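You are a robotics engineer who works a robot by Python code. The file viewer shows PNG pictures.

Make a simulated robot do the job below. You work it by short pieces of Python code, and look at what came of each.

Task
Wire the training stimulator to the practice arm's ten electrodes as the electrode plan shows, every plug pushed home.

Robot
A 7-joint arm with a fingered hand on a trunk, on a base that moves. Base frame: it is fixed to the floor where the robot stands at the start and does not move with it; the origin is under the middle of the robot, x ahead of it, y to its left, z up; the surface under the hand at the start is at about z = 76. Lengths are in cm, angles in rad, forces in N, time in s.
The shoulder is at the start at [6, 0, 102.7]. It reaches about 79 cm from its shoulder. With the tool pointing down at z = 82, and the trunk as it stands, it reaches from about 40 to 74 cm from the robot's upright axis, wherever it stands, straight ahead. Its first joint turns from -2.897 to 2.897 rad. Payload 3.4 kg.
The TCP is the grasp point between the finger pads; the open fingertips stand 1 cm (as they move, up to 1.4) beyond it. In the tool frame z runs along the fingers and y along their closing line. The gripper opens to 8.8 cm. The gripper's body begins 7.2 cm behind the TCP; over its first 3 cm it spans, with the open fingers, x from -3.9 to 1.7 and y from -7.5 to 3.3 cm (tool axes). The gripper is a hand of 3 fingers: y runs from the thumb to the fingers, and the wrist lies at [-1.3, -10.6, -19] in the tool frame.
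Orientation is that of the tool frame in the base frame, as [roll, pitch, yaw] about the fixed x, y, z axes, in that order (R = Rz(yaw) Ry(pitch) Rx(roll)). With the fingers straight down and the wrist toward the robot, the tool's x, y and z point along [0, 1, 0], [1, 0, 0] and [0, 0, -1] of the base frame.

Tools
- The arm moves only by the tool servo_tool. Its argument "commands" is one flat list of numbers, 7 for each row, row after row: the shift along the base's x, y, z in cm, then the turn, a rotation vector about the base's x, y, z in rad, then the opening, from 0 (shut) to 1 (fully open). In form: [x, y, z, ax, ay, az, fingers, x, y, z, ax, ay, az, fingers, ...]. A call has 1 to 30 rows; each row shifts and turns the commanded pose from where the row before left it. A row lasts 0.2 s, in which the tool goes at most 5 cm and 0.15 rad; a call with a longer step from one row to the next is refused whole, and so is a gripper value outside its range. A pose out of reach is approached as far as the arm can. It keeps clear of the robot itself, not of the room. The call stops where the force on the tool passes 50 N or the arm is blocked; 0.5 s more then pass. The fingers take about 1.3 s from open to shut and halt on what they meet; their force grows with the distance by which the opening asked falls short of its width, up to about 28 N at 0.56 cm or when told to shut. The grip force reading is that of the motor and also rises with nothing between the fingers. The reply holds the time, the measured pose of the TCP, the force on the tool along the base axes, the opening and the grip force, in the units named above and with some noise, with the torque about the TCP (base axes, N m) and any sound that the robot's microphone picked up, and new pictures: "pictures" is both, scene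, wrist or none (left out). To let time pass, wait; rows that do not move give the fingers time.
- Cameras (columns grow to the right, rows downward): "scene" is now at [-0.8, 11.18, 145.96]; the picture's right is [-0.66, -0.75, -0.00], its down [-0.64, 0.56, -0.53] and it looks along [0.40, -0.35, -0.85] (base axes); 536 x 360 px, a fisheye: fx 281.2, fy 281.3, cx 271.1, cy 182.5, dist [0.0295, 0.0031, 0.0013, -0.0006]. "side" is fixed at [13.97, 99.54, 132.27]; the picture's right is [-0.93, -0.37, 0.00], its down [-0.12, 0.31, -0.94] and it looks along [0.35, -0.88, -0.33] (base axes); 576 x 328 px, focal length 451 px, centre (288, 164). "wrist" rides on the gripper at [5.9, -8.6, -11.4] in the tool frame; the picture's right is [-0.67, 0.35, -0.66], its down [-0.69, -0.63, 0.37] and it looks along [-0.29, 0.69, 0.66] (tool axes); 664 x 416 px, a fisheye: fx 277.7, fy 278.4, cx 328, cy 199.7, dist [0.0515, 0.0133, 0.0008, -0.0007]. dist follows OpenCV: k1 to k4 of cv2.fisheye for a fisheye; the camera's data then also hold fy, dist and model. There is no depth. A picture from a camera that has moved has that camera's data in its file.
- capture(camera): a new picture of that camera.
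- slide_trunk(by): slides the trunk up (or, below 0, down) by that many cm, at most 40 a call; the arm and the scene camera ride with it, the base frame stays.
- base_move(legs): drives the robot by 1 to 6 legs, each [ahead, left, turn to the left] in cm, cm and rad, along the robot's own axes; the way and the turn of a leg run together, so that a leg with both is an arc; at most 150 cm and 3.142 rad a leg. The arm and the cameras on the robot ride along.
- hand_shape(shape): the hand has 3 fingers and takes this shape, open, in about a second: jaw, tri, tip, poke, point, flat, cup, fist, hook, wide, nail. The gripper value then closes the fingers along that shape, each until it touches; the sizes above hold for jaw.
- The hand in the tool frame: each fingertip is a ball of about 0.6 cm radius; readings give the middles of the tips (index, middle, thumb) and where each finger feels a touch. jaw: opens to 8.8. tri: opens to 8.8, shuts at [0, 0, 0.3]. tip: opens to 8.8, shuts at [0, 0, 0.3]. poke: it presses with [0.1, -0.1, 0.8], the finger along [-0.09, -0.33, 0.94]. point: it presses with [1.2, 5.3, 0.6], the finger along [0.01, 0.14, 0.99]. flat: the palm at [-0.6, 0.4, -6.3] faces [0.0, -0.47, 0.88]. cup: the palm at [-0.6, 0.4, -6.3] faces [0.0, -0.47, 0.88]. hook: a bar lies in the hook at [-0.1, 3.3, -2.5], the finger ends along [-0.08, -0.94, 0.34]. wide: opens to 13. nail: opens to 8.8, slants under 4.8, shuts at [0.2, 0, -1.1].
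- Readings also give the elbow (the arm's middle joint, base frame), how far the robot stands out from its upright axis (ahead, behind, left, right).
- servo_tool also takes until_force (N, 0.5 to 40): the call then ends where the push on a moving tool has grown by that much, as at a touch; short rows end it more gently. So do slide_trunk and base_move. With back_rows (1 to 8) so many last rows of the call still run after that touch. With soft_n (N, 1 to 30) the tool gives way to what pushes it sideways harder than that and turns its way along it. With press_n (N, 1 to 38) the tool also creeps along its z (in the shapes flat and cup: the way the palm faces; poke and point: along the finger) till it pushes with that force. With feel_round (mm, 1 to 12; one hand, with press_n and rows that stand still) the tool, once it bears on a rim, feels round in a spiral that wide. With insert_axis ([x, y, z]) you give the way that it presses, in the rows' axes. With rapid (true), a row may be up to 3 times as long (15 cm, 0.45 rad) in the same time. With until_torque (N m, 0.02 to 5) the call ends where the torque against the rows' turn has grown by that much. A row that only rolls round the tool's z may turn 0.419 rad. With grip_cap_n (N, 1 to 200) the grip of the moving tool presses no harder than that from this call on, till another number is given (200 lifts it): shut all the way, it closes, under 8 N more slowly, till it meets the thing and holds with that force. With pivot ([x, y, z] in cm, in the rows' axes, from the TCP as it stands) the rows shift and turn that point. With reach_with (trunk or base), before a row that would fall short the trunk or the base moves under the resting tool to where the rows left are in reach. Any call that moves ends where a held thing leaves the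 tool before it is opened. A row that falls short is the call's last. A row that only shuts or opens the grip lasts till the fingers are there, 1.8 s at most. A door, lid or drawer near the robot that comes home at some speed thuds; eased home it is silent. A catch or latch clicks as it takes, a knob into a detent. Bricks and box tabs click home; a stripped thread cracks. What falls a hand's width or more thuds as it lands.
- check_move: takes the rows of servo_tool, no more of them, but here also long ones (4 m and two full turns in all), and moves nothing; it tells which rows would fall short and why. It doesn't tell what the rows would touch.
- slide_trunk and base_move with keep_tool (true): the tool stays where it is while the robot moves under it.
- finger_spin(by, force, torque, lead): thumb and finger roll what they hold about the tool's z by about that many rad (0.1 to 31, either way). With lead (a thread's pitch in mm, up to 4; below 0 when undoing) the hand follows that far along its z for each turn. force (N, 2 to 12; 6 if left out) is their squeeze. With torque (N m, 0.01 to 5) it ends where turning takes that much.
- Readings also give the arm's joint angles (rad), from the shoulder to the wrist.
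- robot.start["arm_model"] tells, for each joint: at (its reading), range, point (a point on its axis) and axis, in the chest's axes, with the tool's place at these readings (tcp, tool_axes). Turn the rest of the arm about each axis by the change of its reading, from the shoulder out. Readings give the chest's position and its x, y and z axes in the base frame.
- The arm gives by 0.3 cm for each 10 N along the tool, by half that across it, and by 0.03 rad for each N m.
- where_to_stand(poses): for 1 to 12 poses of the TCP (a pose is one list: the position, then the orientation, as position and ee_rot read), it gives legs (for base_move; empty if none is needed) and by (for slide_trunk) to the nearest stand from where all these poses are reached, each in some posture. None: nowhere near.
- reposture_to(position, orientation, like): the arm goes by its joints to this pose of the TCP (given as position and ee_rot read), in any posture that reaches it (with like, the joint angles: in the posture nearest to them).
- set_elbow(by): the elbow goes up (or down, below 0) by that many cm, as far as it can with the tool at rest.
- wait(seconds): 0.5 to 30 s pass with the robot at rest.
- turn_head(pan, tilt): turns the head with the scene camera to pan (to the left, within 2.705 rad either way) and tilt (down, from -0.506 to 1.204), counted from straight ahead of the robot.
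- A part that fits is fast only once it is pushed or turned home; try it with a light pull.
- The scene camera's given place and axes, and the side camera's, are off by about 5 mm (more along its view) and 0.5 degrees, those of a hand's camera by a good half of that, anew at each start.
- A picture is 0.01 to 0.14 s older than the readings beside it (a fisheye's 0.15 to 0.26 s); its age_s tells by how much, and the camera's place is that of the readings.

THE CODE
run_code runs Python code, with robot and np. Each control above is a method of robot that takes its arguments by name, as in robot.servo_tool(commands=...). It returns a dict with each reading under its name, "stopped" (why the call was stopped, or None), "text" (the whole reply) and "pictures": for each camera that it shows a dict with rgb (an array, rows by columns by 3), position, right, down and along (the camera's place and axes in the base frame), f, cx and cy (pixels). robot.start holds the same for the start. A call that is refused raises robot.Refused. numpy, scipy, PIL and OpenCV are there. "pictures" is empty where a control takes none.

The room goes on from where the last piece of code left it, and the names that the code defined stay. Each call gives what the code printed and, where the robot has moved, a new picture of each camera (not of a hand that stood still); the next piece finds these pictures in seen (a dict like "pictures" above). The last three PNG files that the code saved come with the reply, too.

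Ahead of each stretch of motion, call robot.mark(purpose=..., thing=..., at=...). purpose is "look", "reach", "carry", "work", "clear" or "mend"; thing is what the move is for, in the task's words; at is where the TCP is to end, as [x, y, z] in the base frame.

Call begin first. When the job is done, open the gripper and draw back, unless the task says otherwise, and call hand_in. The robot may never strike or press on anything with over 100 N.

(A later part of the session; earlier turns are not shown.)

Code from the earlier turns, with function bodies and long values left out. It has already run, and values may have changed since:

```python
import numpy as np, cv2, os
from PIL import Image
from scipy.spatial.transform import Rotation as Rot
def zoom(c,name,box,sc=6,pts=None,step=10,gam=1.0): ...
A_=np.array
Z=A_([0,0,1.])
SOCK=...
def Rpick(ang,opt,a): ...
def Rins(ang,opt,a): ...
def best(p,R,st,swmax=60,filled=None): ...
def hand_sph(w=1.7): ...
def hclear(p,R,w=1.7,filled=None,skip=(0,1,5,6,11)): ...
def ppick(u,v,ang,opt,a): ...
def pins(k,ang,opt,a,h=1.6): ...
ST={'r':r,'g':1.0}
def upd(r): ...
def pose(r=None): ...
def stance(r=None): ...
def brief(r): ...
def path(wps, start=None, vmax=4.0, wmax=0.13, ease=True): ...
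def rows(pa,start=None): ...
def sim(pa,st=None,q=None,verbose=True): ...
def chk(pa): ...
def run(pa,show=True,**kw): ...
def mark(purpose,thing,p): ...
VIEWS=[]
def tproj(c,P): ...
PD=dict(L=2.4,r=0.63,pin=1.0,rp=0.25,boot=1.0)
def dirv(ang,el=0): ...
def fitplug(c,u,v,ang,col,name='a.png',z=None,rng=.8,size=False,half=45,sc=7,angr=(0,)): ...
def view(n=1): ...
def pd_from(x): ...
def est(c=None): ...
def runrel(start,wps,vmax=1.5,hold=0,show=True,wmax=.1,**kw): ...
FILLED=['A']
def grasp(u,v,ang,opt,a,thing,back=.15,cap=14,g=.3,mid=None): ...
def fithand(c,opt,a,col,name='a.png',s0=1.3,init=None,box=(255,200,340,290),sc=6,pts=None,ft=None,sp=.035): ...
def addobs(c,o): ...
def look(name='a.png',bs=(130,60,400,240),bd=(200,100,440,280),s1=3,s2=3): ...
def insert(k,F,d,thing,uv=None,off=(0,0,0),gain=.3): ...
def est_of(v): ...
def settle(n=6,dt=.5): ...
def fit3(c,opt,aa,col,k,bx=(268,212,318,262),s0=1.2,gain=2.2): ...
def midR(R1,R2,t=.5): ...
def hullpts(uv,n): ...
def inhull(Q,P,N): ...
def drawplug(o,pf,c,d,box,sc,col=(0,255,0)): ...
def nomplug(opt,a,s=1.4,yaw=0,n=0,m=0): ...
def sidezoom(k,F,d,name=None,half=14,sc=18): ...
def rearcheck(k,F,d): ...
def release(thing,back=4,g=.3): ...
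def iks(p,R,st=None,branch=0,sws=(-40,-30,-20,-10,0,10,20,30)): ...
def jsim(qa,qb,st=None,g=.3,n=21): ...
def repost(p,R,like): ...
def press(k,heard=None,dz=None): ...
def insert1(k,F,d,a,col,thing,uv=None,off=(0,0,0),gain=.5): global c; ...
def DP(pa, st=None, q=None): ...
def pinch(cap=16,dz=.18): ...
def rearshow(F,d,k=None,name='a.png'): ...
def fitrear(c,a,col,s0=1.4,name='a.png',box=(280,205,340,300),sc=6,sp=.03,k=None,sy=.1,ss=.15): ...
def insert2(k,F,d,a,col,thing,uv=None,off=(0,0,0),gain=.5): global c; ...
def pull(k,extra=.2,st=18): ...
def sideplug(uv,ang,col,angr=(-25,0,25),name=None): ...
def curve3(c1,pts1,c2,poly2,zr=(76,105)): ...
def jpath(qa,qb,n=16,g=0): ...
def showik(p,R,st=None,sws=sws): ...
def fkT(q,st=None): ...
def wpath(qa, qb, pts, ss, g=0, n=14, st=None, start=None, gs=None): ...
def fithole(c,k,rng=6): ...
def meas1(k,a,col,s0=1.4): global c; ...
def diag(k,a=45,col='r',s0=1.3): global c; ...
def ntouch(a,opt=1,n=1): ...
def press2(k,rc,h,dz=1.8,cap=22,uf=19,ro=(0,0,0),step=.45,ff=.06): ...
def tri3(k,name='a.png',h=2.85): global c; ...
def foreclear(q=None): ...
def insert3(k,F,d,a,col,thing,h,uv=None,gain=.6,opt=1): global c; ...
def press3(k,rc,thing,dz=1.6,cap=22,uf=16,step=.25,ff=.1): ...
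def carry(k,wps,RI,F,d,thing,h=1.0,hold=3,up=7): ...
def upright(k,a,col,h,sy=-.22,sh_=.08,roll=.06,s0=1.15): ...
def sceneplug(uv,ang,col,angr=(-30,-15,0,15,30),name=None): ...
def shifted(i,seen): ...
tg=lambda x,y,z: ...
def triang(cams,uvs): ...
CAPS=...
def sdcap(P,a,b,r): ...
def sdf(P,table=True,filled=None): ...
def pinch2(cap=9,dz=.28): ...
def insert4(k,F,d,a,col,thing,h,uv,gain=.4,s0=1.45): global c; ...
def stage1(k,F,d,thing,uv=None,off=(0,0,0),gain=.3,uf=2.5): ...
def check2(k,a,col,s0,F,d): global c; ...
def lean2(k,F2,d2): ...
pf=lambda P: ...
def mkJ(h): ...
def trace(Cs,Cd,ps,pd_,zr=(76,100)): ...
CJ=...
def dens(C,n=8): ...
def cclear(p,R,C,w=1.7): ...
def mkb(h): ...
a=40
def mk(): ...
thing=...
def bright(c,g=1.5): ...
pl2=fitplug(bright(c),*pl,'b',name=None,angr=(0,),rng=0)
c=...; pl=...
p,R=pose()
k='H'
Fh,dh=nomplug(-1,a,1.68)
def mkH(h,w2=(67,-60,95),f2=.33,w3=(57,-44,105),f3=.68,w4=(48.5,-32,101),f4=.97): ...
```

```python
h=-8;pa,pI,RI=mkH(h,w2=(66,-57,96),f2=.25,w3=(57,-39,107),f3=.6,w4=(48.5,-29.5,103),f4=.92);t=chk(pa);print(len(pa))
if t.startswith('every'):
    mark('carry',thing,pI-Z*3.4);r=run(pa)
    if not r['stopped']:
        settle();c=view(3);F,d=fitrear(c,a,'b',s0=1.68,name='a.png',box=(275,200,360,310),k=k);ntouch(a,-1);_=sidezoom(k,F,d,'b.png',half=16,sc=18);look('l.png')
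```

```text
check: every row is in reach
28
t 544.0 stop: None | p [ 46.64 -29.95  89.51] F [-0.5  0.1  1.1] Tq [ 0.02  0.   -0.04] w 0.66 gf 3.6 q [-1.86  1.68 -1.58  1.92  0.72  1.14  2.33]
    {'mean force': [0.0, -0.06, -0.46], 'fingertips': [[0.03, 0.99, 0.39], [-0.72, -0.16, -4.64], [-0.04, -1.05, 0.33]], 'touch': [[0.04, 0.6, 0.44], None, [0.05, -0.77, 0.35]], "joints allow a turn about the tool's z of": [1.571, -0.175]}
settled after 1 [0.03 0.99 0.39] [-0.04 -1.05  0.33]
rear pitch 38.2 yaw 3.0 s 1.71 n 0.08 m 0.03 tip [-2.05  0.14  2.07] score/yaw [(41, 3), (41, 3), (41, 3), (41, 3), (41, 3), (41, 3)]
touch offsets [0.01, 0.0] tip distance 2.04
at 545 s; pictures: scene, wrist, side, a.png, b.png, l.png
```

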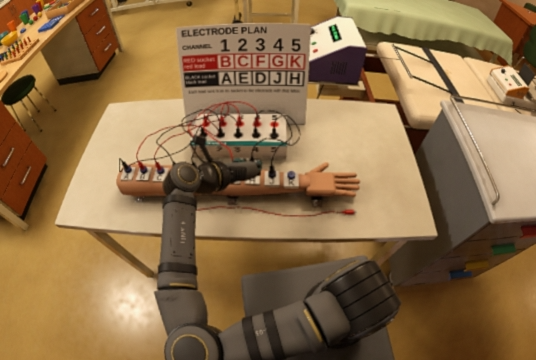

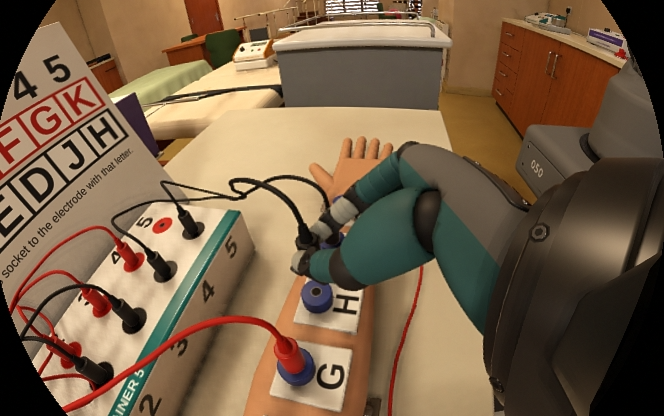

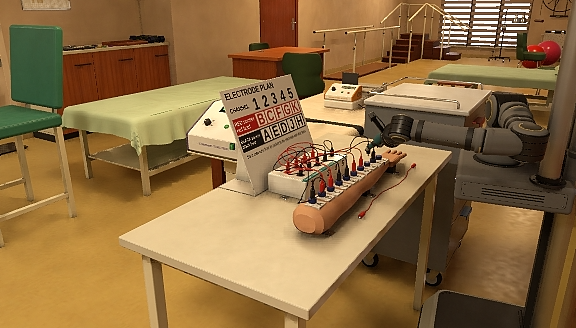

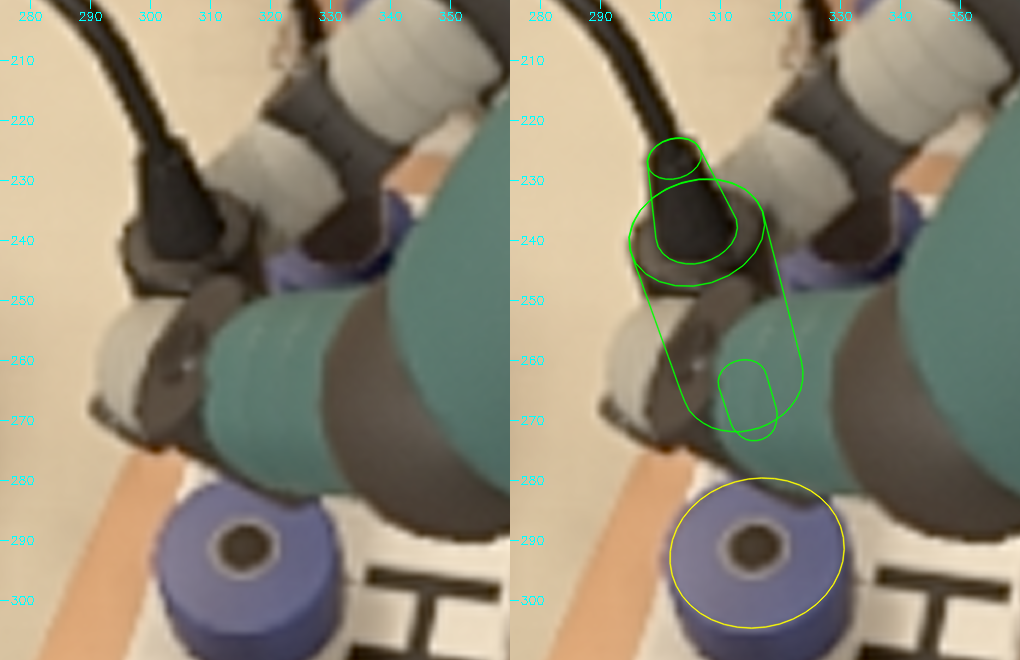

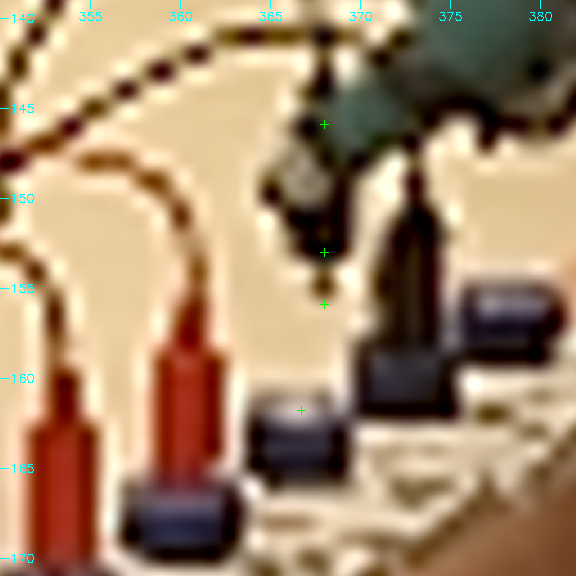

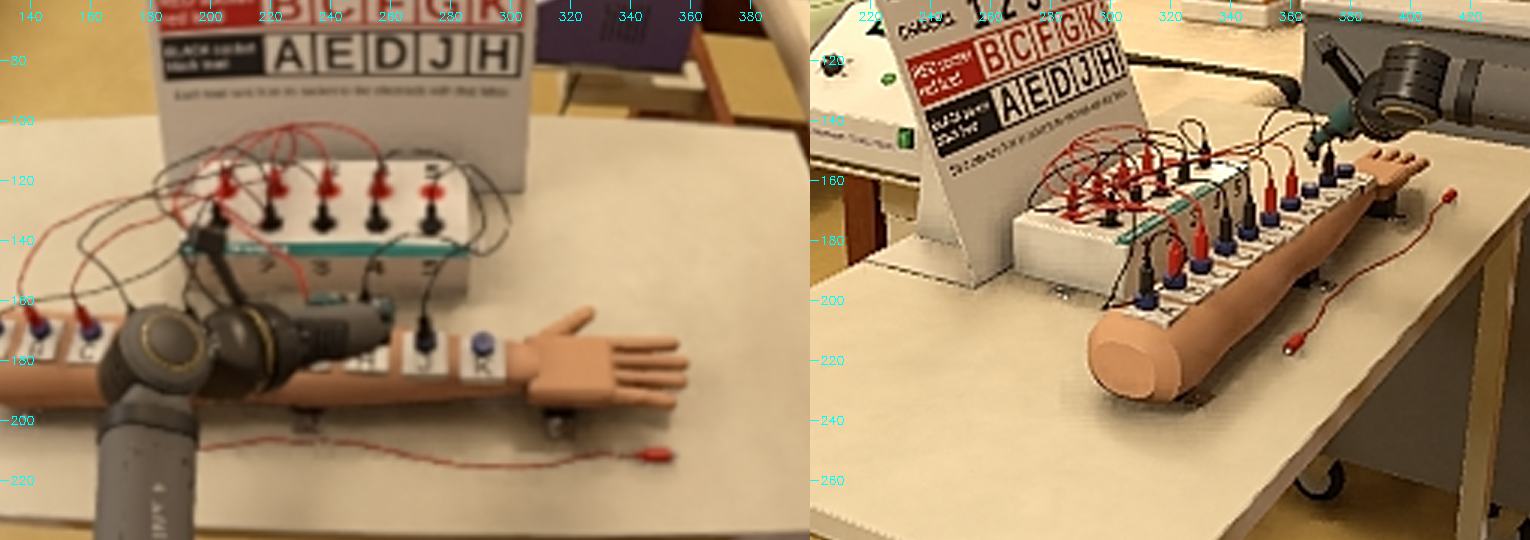

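```python
uv=A_([315.6,291.1]);dep=stage1(k,F,d,thing,uv=uv,gain=.6,uf=3,off=-dirv(h)*.03)
F2,d2,dw=check2(k,a,'b',1.68,F,d);B=lean2(k,F2,d2)
```

```text
sock px pred [316.  291.7] seen [315.6 291.1] shift [ 0.03 -0.03  0.03]
tip-socket [-0.21 -0.31  1.95] lean deg 3.7
stage1 depth 0.37 F [-0.6 -0.  -0.9] None stopped xy err [ 0.02 -0.16] tip shift [[-0.03, -0.07, 0.06], [0.0, 0.0, 0.0]]
rear pitch 39.0 yaw 3.4 s 1.58 n 0.03 m 0.06 tip [-1.96  0.15  2.01] score/yaw [(43, 3), (43, 3), (43, 3), (43, 3), (43, 3), (43, 3)]
dir [-0.007 -0.025 -1.   ] change 0.8 tip-socket [ 0.04 -0.19 -0.24]
rear face - hole [ 0.06 -0.1   3.11] pinch - hole [ 0.03 -0.05  2.29] index z 2.24 thumb z 2.35
at 547 s; pictures: scene, wrist, side, a.png
```

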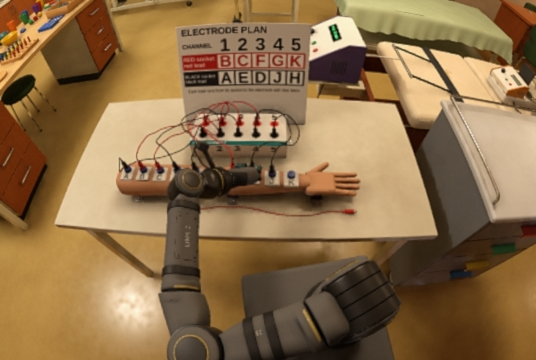

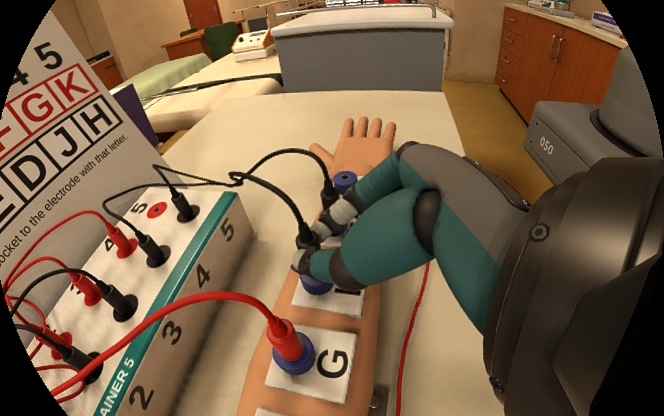

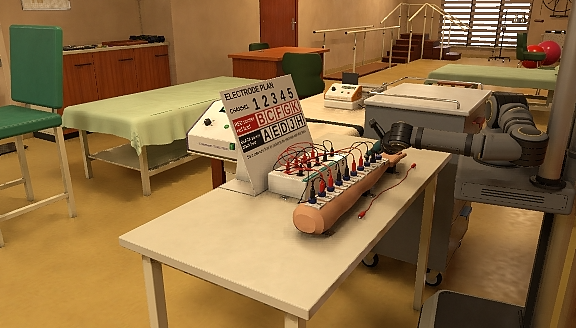

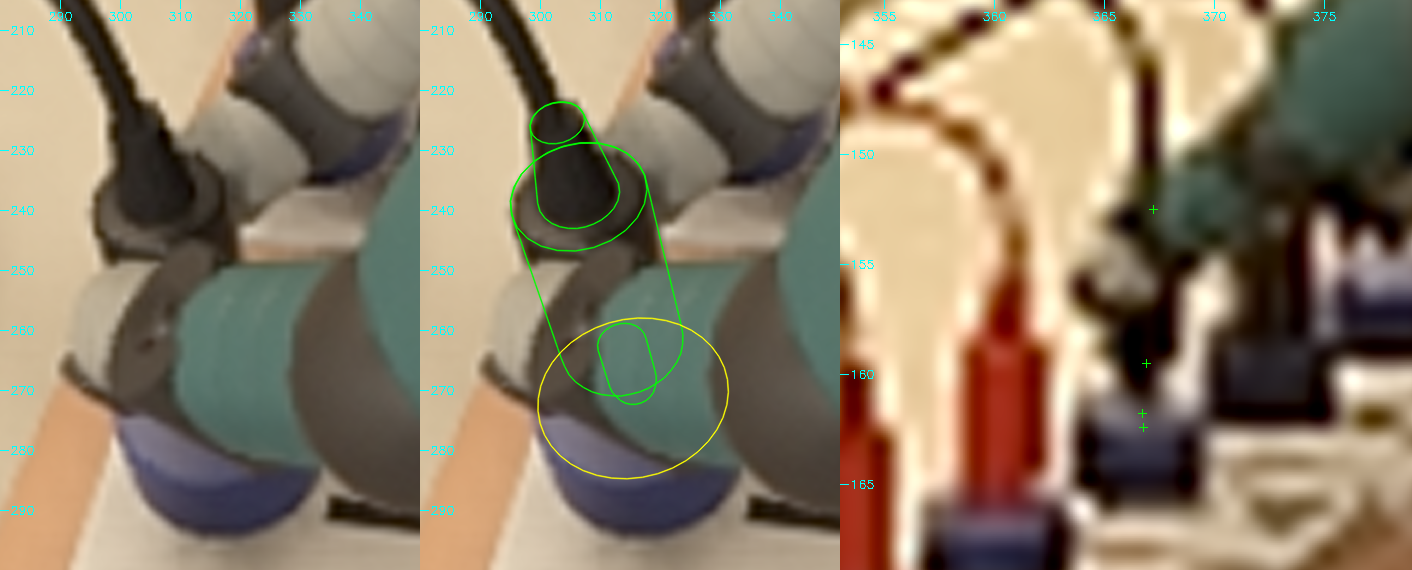

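```python
ok=press3(k,A_([-.02,.14,0]),thing,dz=1.6,ff=.1,uf=17);brief(ST['r'])
F3,d3,dw=check2(k,a,'b',1.55,F,d);B=lean2(k,F3,d3)
```

```text
press depth 1.29 F [ 2.5 -4.  15.5] heard snap gf 21.4  [[0.05, 0.92, 0.31], [0.07, -0.93, 0.14]]
pull n=1 depth 0.99 F [ 0.1 -3.  -4.6] mean [-0.12, -3.08, -3.22] None
HOLDS
t 550.1 stop: None | p [ 46.76 -29.65  86.57] F [ 0.1 -3.  -4.6] Tq [-0.02  0.02 -0.03] w 0.64 gf 21.8 q [-1.86  1.71 -1.53  1.91  0.78  1.11  2.4 ]
    {'mean force': [-0.12, -3.08, -3.22], 'fingertips': [[0.03, 0.99, 0.4], [-0.67, -0.19, -4.96], [-0.23, -0.94, 0.13]], 'touch': [[0.01, 0.66, 0.32], None, [-0.05, -0.49, 0.19]], "joints allow a turn about the tool's z of": [1.571, -0.175]}
rear pitch 39.0 yaw 4.0 s 1.60 n 0.07 m 0.03 tip [-2.03  0.23  1.92] score/yaw [(43, 4), (43, 4), (43, 4), (43, 4), (43, 4), (43, 4)]
dir [-0.007 -0.037 -0.999] change 1.2 tip-socket [-0.03 -0.   -0.85]
rear face - hole [-0.    0.12  2.5 ] pinch - hole [-0.08  0.13  1.69] index z 1.68 thumb z 1.71
at 550 s; pictures: scene, wrist, side, a.png
```

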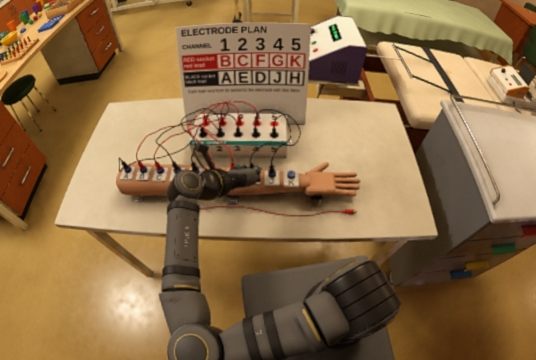

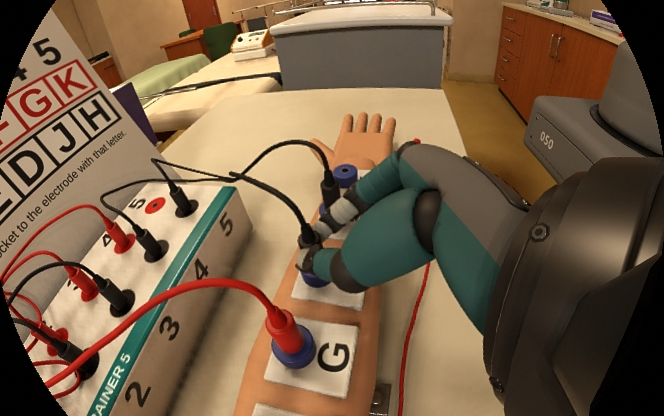

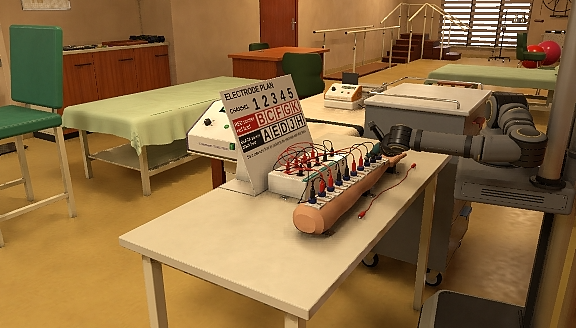

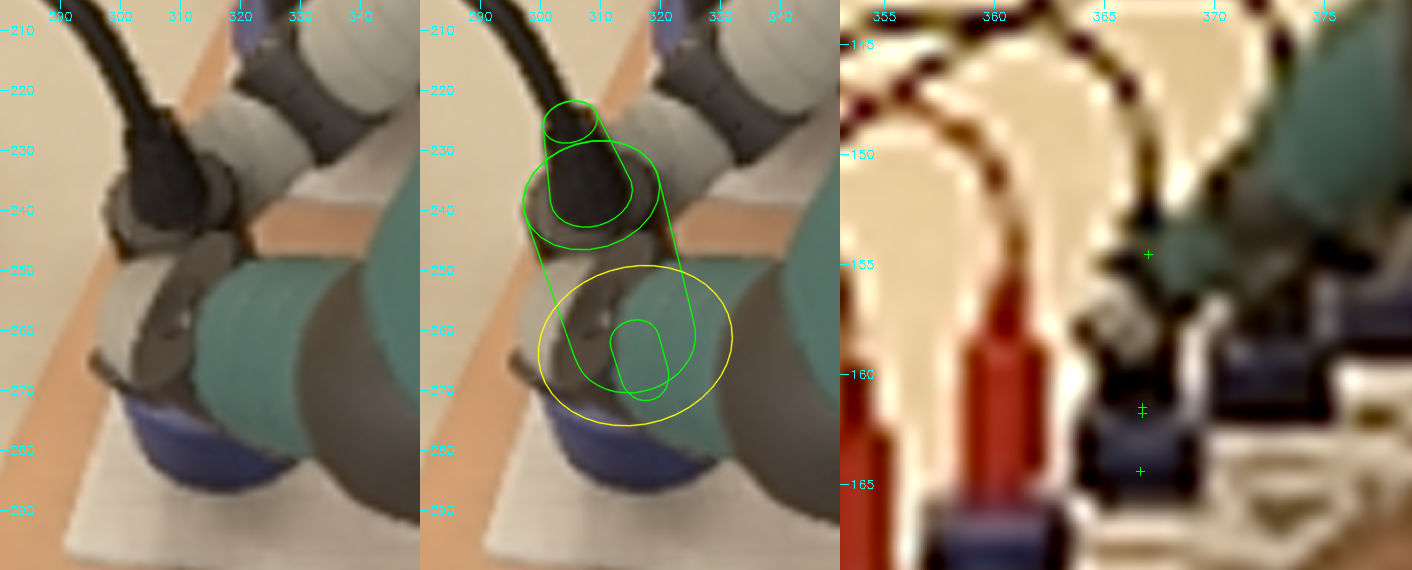

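```python
plR=sceneplug((349,211.5),-90,'r',name='a.png',angr=(-10,0,10))
st=stance();print(st)
for opt in (1,-1):
    for a_ in (20,28,35,42):
        pP,RP=ppick(*plR,opt,a_)
        print('right',opt,a_,hclear(pP,RP,w=2.0),[round(float(best(pP,RP,(u_,st[1],st[2],st[3]),swmax=80)[0]),2) for u_ in (5,0,-5,-10,-14)])
for uv_ in ((39.3,-8.4),(38.8,-14),(38.3,-18)):
    for a_ in (25,33,40):
        pP,RP=ppick(*uv_,90,1,a_)
        print('left',uv_,a_,hclear(pP,RP,w=2.0),[round(float(best(pP,RP,(u_,st[1],st[2],st[3]),swmax=80)[0]),2) for u_ in (5,0,-5,-10,-14)])
```

```text
plug [ 39.42 -56.85] ang -91.2 [] score 0.54
(np.float64(4.864777492884657), np.float64(-49.984977142584775), np.float64(9.657268443423229), np.float64(102.02))
right 1 20 (np.float64(0.4), 2) [0.53, 0.45, 0.36, 0.24, -1.0]
right 1 28 (np.float64(0.3), 2) [0.57, 0.49, 0.38, 0.23, -1.0]
right 1 35 (np.float64(-0.0), 3) [0.6, 0.51, 0.38, 0.23, -1.0]
right 1 42 (np.float64(-0.2), 3) [0.58, 0.52, 0.39, 0.21, -1.0]
right -1 20 (np.float64(-0.4), 7) [-0.15, 0.03, 0.22, 0.43, 0.6]
right -1 28 (np.float64(-0.3), 10) [-0.14, 0.04, 0.23, 0.43, 0.61]
right -1 35 (np.float64(-0.5), 8) [-0.12, 0.06, 0.25, 0.45, 0.62]
right -1 42 (np.float64(-0.7), 8) [-0.08, 0.09, 0.28, 0.48, 0.65]
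left (39.3, -8.4) 25 (np.float64(-0.5), 7) [0.57, 0.69, 0.85, 1.03, 1.05]
left (39.3, -8.4) 33 (np.float64(-0.5), 7) [0.5, 0.63, 0.78, 0.96, 1.06]
left (39.3, -8.4) 40 (np.float64(-0.4), 7) [0.46, 0.58, 0.74, 0.92, 1.05]
left (38.8, -14) 25 (np.float64(0.3), 7) [0.35, 0.48, 0.63, 0.82, 0.98]
left (38.8, -14) 33 (np.float64(0.3), 7) [0.3, 0.43, 0.58, 0.76, 0.93]
left (38.8, -14) 40 (np.float64(0.4), 7) [0.26, 0.4, 0.55, 0.74, 0.9]
left (38.3, -18) 25 (np.float64(0.9), 7) [0.21, 0.34, 0.5, 0.68, 0.85]
left (38.3, -18) 33 (np.float64(0.9), 7) [0.16, 0.3, 0.46, 0.64, 0.81]
left (38.3, -18) 40 (np.float64(1.0), 7) [0.14, 0.28, 0.44, 0.62, 0.78]
at 550 s; pictures: a.png
```

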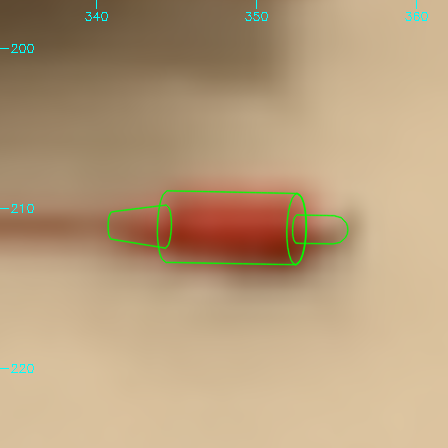

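```python
p,R=pose();a=27;hv=dirv(-8);pP,RP=ppick(*plR,1,a);print(np.degrees(Rot.from_matrix(RP@R.T).magnitude()),Rot.from_matrix(RP@R.T).as_rotvec());showik(pP,RP)
pH=pP+Z*4.5-dirv(plR[2])*3.5-A_([.4,0,0])
def mk(w2=(43.5,-31.5,93.5),f2=.2,w3=(40.5,-44,94),f3=.65):
    wps=[(p-hv*2.2+Z*1.5,midR(R,RP,.04),.3),(A_(w2,float),midR(R,RP,f2),.3),(A_(w3,float),midR(R,RP,f3),.3),(pH+Z*4,midR(R,RP,.97),.3),(pH,RP,.3)]
    pa=path(wps,vmax=3.6,wmax=.115);pa+=pa[-1:]*3;return pa
g_=ST['g'];ST['g']=.3;pa=mk();ST['g']=g_;q=sim(pa);t=chk(pa);print([cclear(q_,R_,CJ,w=2)[0] for q_,R_,_ in pa])
print([hclear(pH*(1-t)+pP*t,RP,w=2)[0] for t in np.linspace(0,1,9)])
```

```text
85.4957682185404 [ 0.326  0.321 -1.42 ]
  b 0 sw -60 [-0.76  1.27 -1.09  1.83  0.6   1.38  2.83] m 0.17
  b 0 sw -15 [-0.19  0.81 -0.36  1.83 -0.1   1.23 -2.88] m 0.12
  b 0 sw 0 [ 0.12  0.77  0.    1.83 -0.34  1.27 -2.69] m 0.32
  b 0 sw 15 [ 0.43  0.81  0.36  1.83 -0.57  1.36 -2.51] m 0.49
  b 0 sw 30 [ 0.69  0.92  0.66  1.83 -0.77  1.48 -2.36] m 0.53
  b 0 sw 45 [ 0.87  1.08  0.9   1.83 -0.95  1.62 -2.23] m 0.39
  b 0 sw 60 [ 1.01  1.27  1.09  1.83 -1.12  1.79 -2.14] m 0.22
  b 1 sw -60 [-0.76  1.27 -1.09  1.83 -2.54 -1.38 -0.31] m 0.33
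  b 1 sw -45 [-0.63  1.08 -0.9   1.83 -2.76 -1.28 -0.14] m 0.10
  b 1 sw 15 [ 0.43  0.81  0.36  1.83  2.57 -1.36  0.63] m 0.29
  b 1 sw 30 [ 0.69  0.92  0.66  1.83  2.37 -1.48  0.78] m 0.49
  b 1 sw 45 [ 0.87  1.08  0.9   1.83  2.19 -1.62  0.91] m 0.39
  b 1 sw 60 [ 1.01  1.27  1.09  1.83  2.02 -1.79  1.01] m 0.22
  n=17 margin 0.27 dq 0.13 hand 2.3 (row 13) forearm 7.8 wristR 38 sw -94..-72 qend [-0.96  1.36 -1.31  1.87  0.72  1.59  2.74]
  check: every row is in reach
[np.float64(4.1), np.float64(4.3), np.float64(5.5), np.float64(5.8), np.float64(5.3), np.float64(5.8), np.float64(7.3), np.float64(9.3), np.float64(11.5), np.float64(11.2), np.float64(10.6), np.float64(9.7), np.float64(7.7), np.float64(6.6), np.float64(6.6), np.float64(6.6), np.float64(6.6)]
[np.float64(2.2), np.float64(2.0), np.float64(1.7), np.float64(1.3), np.float64(0.8), np.float64(0.6), np.float64(0.7), np.float64(0.6), np.float64(0.3)]
at 550 s; pictures: scene, wrist, side
```

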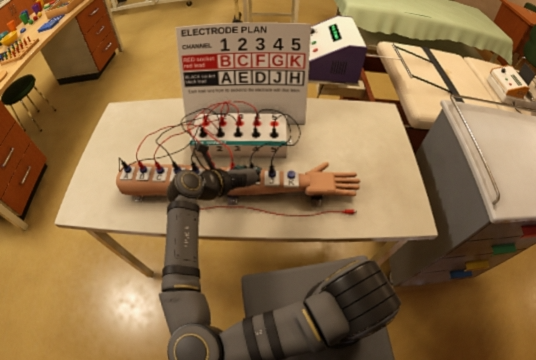

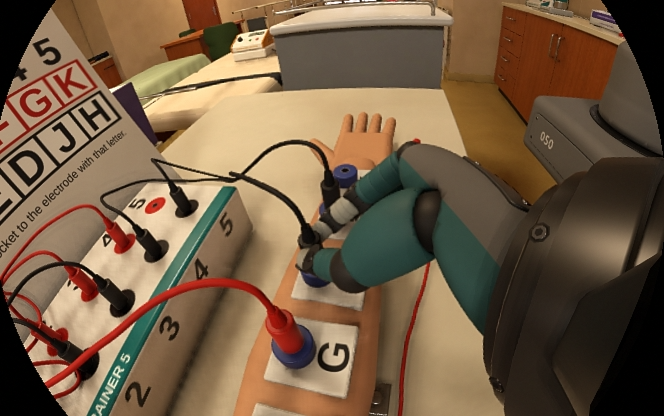

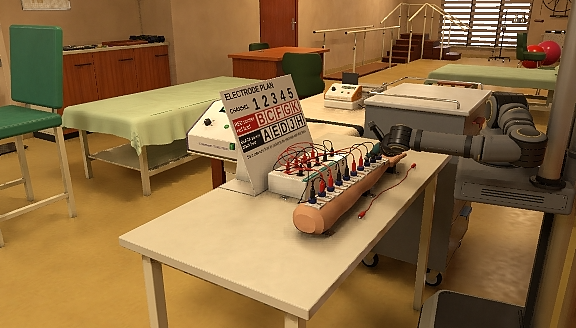

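```python
qP=sim(pa+path([(pP,RP,.3)],start=(pH,RP)))
for h_ in (45,60,75,90,105,120):
    pI,RI=pins('K',h_,1,a)
    wps=[(pP+Z*5+A_([-.6,0,0]),midR(RP,RI,.03),0),(A_([38,-57,97]),midR(RP,RI,.45),0),(A_([44,-46,97]),midR(RP,RI,.9),0),(pI+Z*7,RI,0),(pI,RI,0)]
    pb=path(wps,start=(pP,RP));print('K',h_,hclear(pI,RI),cclear(pI,RI,CJ)[0]);sim(pb,q=qP)
for h_ in (60,90):
    print(h_);showik(*pins('K',h_,1,a),sws=(-90,-75,-60,-45,-30,0,30))
```

```text
n=19 margin 0.27 dq 0.13 hand 0.4 (row 18) forearm 5.8 wristR 38 sw -94..-72 qend [-0.83  1.43 -1.22  1.83  0.77  1.47  2.71]
K 45 (np.float64(2.1), 5) 5.1
  n=18 margin 0.18 dq 0.18 hand 1.9 (row 0) forearm 7.7 wristR 34 sw -70..-20 qend [-0.18  0.73 -0.7   2.12  1.48  1.69  2.23]
K 60 (np.float64(2.2), 5) 5.4
  n=17 margin 0.08 dq 0.15 hand 1.9 (row 0) forearm 7.7 wristR 37 sw -70..-22 qend [-0.03  0.78 -0.55  1.9   1.24  1.74  2.24]
K 75 (np.float64(2.3), 0) 5.8
  n=17 margin -0.02 dq 0.15 hand 1.9 (row 0) forearm 7.7 wristR 38 sw -70..-16 qend [ 0.1   0.85 -0.37  1.66  1.01  1.8   2.26]
K 90 (np.float64(2.3), 0) 5.7
  n=17 margin -0.10 dq 0.16 hand 1.9 (row 0) forearm 7.6 wristR 38 sw -70..-8 qend [ 0.21  0.93 -0.17  1.43  0.77  1.88  2.3 ]
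K 105 (np.float64(2.2), 0) 5.5
  n=17 margin -0.20 dq 0.19 hand 1.9 (row 0) forearm 7.6 wristR 39 sw -70..-4 qend [ 0.21  1.05 -0.08  1.19  0.58  2.01  2.28]
K 120 (np.float64(2.1), 0) 5.1
  n=18 margin -0.30 dq 0.21 hand 1.9 (row 0) forearm 7.5 wristR 39 sw -70..2 qend [0.19 1.17 0.04 0.95 0.36 2.16 2.23]
60
  b 0 sw -30 [-0.16  0.85 -0.71  1.9   1.33  1.84  2.21] m 0.16
  b 0 sw 0 [0.45 0.69 0.   1.9  0.99 1.49 2.37] m 0.52
  b 0 sw 30 [1.07 0.85 0.71 1.9  0.57 1.21 2.65] m 0.35
  b 1 sw -30 [-0.16  0.85 -0.71  1.9  -1.81 -1.84 -0.93] m 0.16
  b 1 sw 0 [ 0.45  0.69  0.    1.9  -2.15 -1.49 -0.78] m 0.52
  b 1 sw 30 [ 1.07  0.85  0.71  1.9  -2.57 -1.21 -0.49] m 0.29
90
  b 0 sw 0 [0.33 0.93 0.   1.43 0.67 1.82 2.36] m 0.18
  b 0 sw 30 [0.76 1.04 0.61 1.43 0.3  1.68 2.64] m 0.33
  b 1 sw 0 [ 0.33  0.93  0.    1.43 -2.47 -1.82 -0.78] m 0.18
at 550 s; pictures: none, as the robot has not moved
```

```python
release(thing);p,R=pose();pa=mk();t=chk(pa)
if t.startswith('every'):
    thing='red lead for channel 5, plug for electrode K';mark('reach',thing,pP);r=run(pa)
    c=view(3);pl=fitplug(c,*plR,'r',name='a.png',angr=(-8,0,8),rng=.8);look('l.png')
    H=hand_sph(2);pP,RP=ppick(*pl,1,a);print(hclear(pP,RP,w=2));print(CAPS)
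    im=zoom(c,None,(60,120,400,416),3,pts=tproj(c,A_([x for cp in CAPS for x in cp])),step=20,gam=.7);Image.fromarray(im).save('b.png')
```

```text
released w 2.8 None None
  check: every row is in reach
t 556.0 stop: None | p [ 39.12 -52.87  81.62] F [-0.   0.6 -0.1] Tq [ 0.01 -0.02 -0.05] w 2.8 gf 0.0 q [-1.    1.53 -1.42  1.86  0.84  1.7   2.63]
    {'mean force': [0.05, -0.3, -0.64], 'fingertips': [[-0.07, 1.96, 0.26], [-0.68, -0.43, -3.95], [-0.04, -2.08, 0.25]], "joints allow a turn about the tool's z of": [0.698, -2.269]}
plug [ 39.6  -56.96] ang -89.4 [] score 0.61
(np.float64(0.2), 2)
[((44.1, -52.6, 80), (43.6, -58, 79.8)), ((45.9, -52.8, 80), (45.9, -59.6, 79.7)), ((47.7, -53, 80), (48.1, -60.1, 79.6)), ((49.5, -53.2, 80), (50, -59.1, 79.7)), ((50, -46.2, 80), (53.6, -51.1, 80))]
at 556 s; pictures: scene, wrist, side, a.png, l.png, b.png
```

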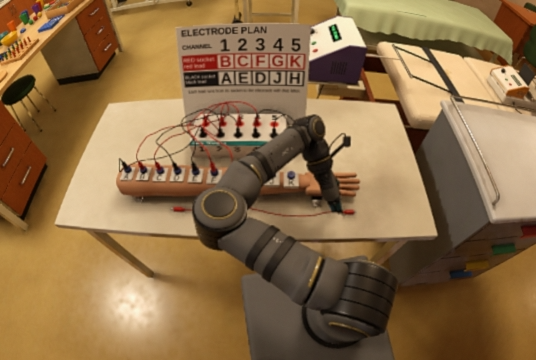

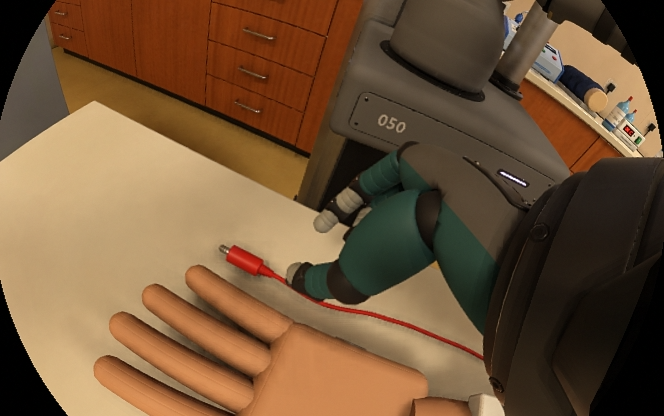

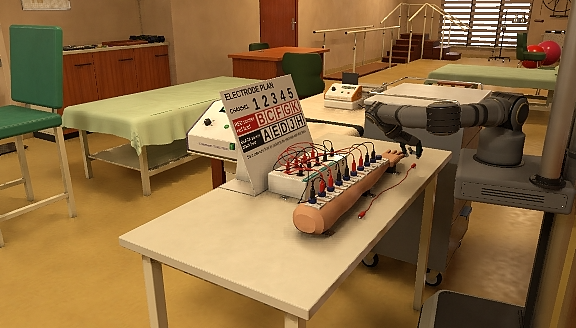

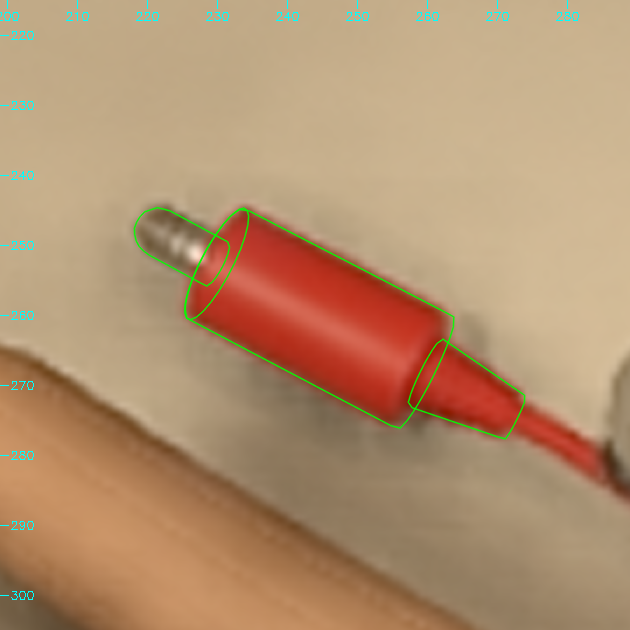

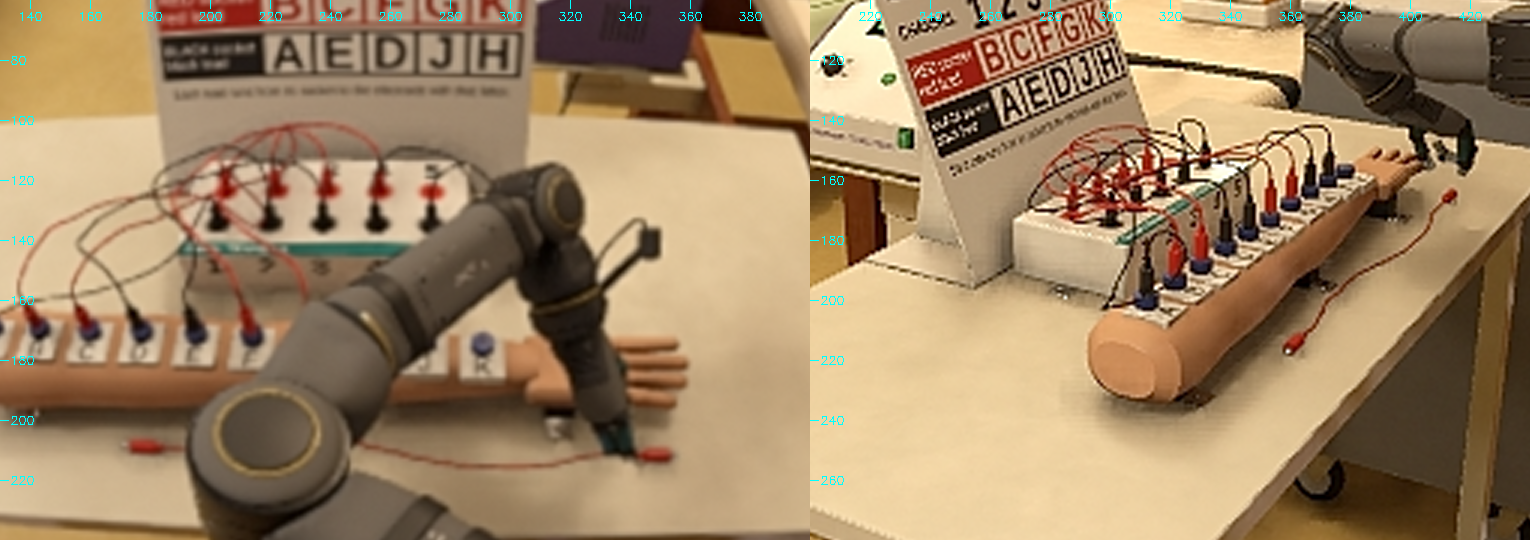

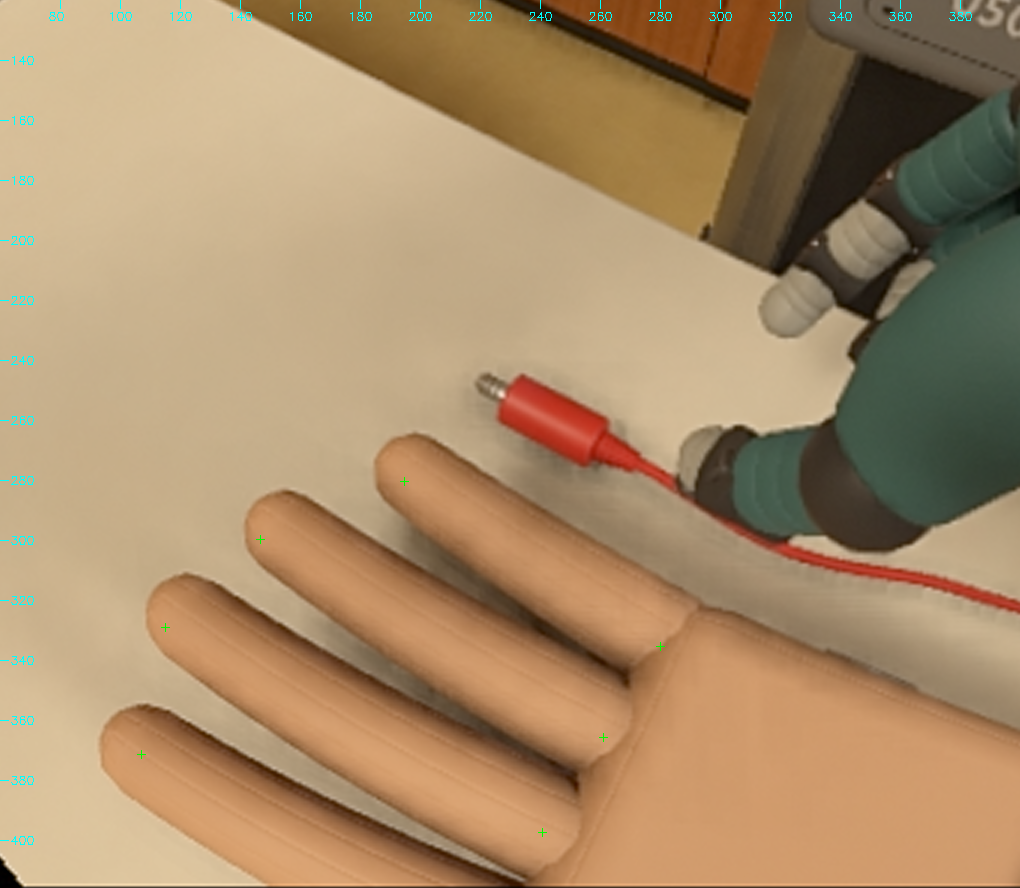

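```python
for a_ in (24,28,32,36,40):
    pP,RP=ppick(*pl,1,a_);pP=pP+A_([0,.2,0])
    print(a_,[(off,hclear(pP-A_([off,0,0]),RP,w=1.8)) for off in (0,.25,.4)],best(pP,RP,stance(),swmax=90)[0].round(2))
    pI,RI=pins('K',40,1,a_);print('   K',hclear(pI,RI),best(pI,RI,stance(),swmax=40))
```

```text
24 [(0, (np.float64(0.3), 2)), (0.25, (np.float64(0.6), 2)), (0.4, (np.float64(0.7), 2))] 0.55
   K (np.float64(2.0), 5) (np.float64(0.36933129937298714), array([-0.05 ,  0.665, -0.569,  2.196,  1.515,  1.6  ,  2.172]))
28 [(0, (np.float64(0.3), 3)), (0.25, (np.float64(0.5), 3)), (0.4, (np.float64(0.6), 3))] 0.57
   K (np.float64(2.0), 5) (np.float64(0.37315157619586614), array([-0.199,  0.685, -0.714,  2.192,  1.538,  1.63 ,  2.252]))
32 [(0, (np.float64(-0.0), 3)), (0.25, (np.float64(0.2), 3)), (0.4, (np.float64(0.3), 3))] 0.59
   K (np.float64(2.0), 5) (np.float64(0.3815270033457776), array([-0.242,  0.662, -0.746,  2.184,  1.506,  1.592,  2.337]))
36 [(0, (np.float64(-0.2), 3)), (0.25, (np.float64(0.0), 3)), (0.4, (np.float64(0.2), 3))] 0.6
   K (np.float64(2.0), 5) (np.float64(0.3943728662133914), array([-0.283,  0.642, -0.776,  2.171,  1.472,  1.557,  2.423]))
40 [(0, (np.float64(-0.3), 3)), (0.25, (np.float64(-0.0), 3)), (0.4, (np.float64(0.1), 13))] 0.6
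   K (np.float64(2.0), 5) (np.float64(0.41156407997700883), array([-0.321,  0.626, -0.801,  2.154,  1.434,  1.526,  2.511]))
at 556 s; pictures: none, as the robot has not moved
```

```python
a=28;g=.25
def grasp2(u,v,ang,opt,a,thing,off,back=.25,g=.25,mid=(0,0,3.2)):
    d=dirv(ang);R=Rpick(ang,opt,a);p=A_([u,v,76.66])-d*back-R@A_([0,0,.35])+A_(off)
    mark('reach',thing,p);st=est(VIEWS[-1])
    r=runrel(st,[(p+A_(mid),R,g),(p+Z*.7,R,g)],vmax=1.2,wmax=.12,show=False,until_force=3)
    if r['stopped']:brief(r);return None
    st=est();r=runrel((.5*st[0]+.5*(p+Z*.7),R),[(p-Z*.3,R,g)],vmax=.25,until_force=1.5)
    return r,p
o=grasp2(*pl,1,a,thing,off=(-.3,0,0),mid=(0,.5,3.2))
if o and abs(est()[0][2]-o[1][2])<.35:
    r=pinch2();ntouch(a,1)
    c=view(3);F,d=fithand(c,1,a,'r',s0=1.45,name='a.png',box=(235,190,355,285))
else:
    c=view(2);print('not pinched',est()[0],o and o[1])
```

```text
t 560.1 stop: stopped in row 3: the force on the tool changed by as much as was asked; the commanded pose now lies on the row's line, as far along as the tool got | p [ 39.24 -56.79  77.75] F [-2.2  0.1 -0.2] Tq [ 0.   -0.06  0.06] w 2.22 gf 0.1 q [-0.92  1.59 -1.33  1.86  0.9   1.57  2.6 ]
    {'fingertips': [[0.04, 1.65, 0.28], [-0.78, -0.36, -3.87], [-0.06, -1.66, 0.23]], 'touch': [None, None, [0.11, -3.55, -3.19]], "joints allow a turn about the tool's z of": [0.698, -2.269], 'stopped in row 3': "the force on the tool changed by as much as was asked; the commanded pose now lies on the row's line, as far along as the tool got"}
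not pinched [ 39.218 -56.731  77.65 ] [ 39.299 -56.545  76.969]
at 560 s; pictures: scene, wrist, side
```

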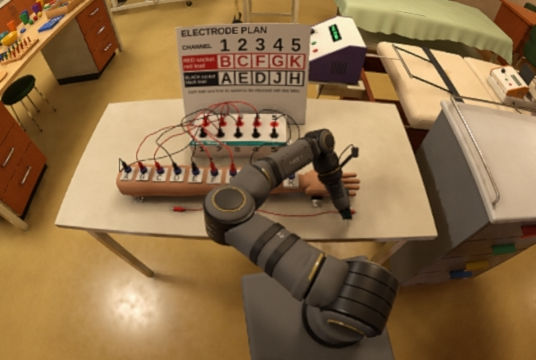

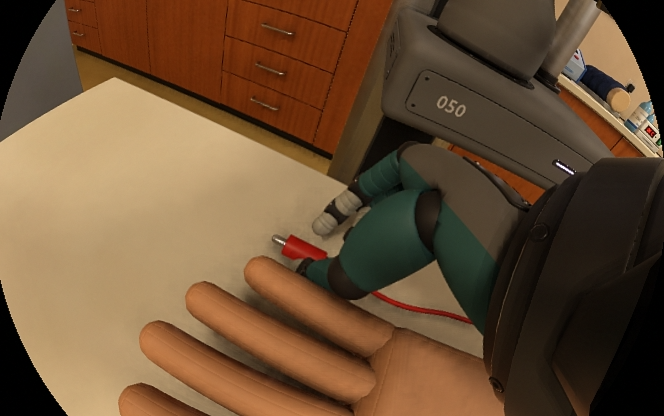

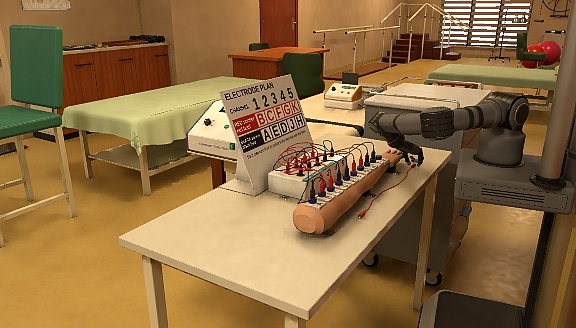

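```python
st=est(VIEWS[-1]);pT=o[1]+A_([-.5,0,0]);mark('reach',thing,pT);R=st[1]
pa=[(A_([pT[0]+.15,pT[1]-.08,st[0][2]-.05]),R,g),(A_([pT[0],pT[1],st[0][2]-.25]),R,g)]+[(A_([pT[0],pT[1],z]),R,g) for z in np.arange(st[0][2]-.45,pT[2]-.35,-.2)]
r=upd(robot.servo_tool(commands=rows(pa,st).ravel().tolist(),until_force=2.0));brief(r)
c=view(3);print(est(VIEWS[-1])[0],pT);Image.fromarray(zoom(c,None,(235,190,385,310),6,gam=.7)).save('a.png')
```

```text
t 561.9 stop: stopped in row 5: the force on the tool changed by as much as was asked; the commanded pose now lies on the row's line, as far along as the tool got | p [ 38.97 -56.45  76.94] F [ 0.2 -0.3  1.2] Tq [ 0.01  0.   -0.01] w 2.31 gf 0.0 q [-0.93  1.59 -1.32  1.87  0.9   1.56  2.61]
    {'fingertips': [[0.04, 1.65, 0.28], [-0.78, -0.36, -3.87], [0.04, -1.73, 0.17]], 'touch': [None, None, [-0.47, -1.86, 0.94]], "joints allow a turn about the tool's z of": [0.698, -2.269], 'stopped in row 5': "the force on the tool changed by as much as was asked; the commanded pose now lies on the row's line, as far along as the tool got"}
[ 38.915 -56.448  76.995] [ 38.799 -56.545  76.969]
at 562 s; pictures: scene, wrist, side, a.png
```

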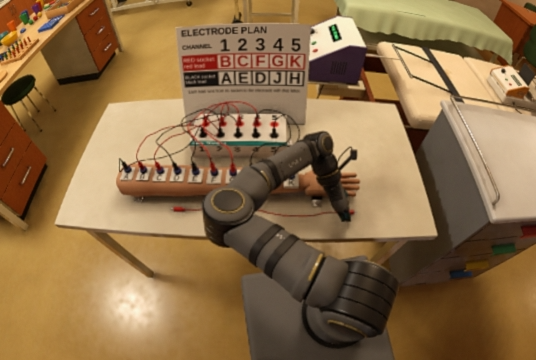

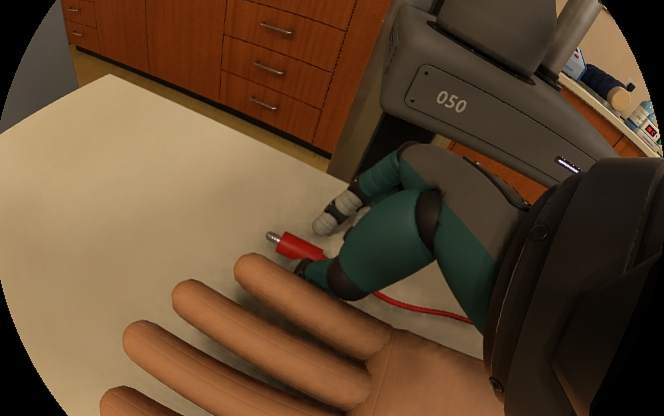

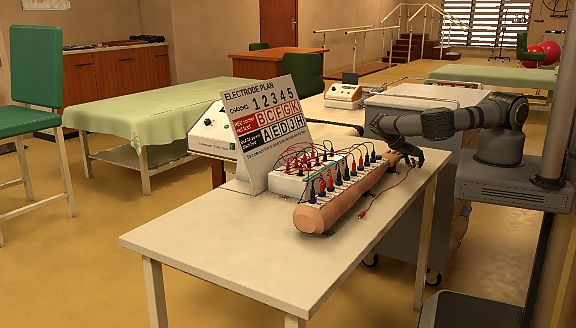

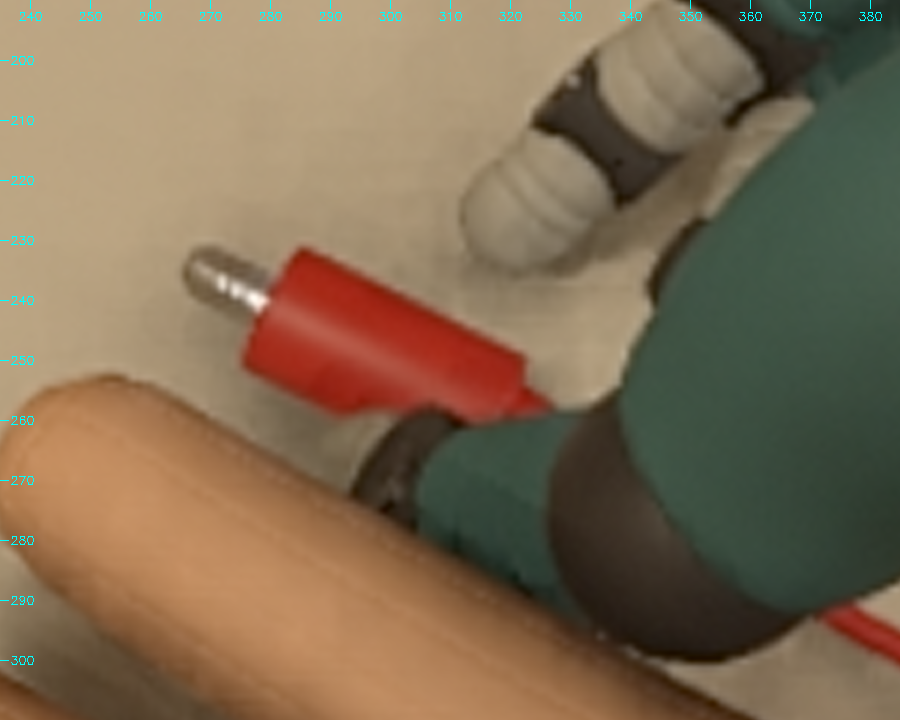

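```python
r=pinch2(dz=.24);ntouch(a,1)
c=view(3);F,d=fithand(c,1,a,'r',s0=1.5,name='a.png',box=(235,190,355,285))
```

```text
t 563.7 stop: None | p [ 38.98 -56.44  76.95] F [ 0.1 -0.1  3.6] Tq [-0.   -0.05  0.  ] w 0.72 gf 8.8 q [-0.92  1.6  -1.32  1.86  0.9   1.56  2.62]
    {'mean force': [0.19, 0.13, 3.91], 'fingertips': [[0.12, 0.9, 0.28], [-0.77, -0.31, -4.5], [0.15, -1.13, 0.33]], 'touch': [[0.0, 0.56, 0.41], None, [0.13, -0.73, 0.47]], "joints allow a turn about the tool's z of": [0.698, -2.269]}
touch offsets [-0.17, -0.13] tip distance 2.03
inhand pitch 27.8 yaw -0.4 s 1.59 n -0.14 m -0.01 tip [ 2.32 -0.11  1.62] score 61
at 564 s; pictures: scene, wrist, side, a.png
```

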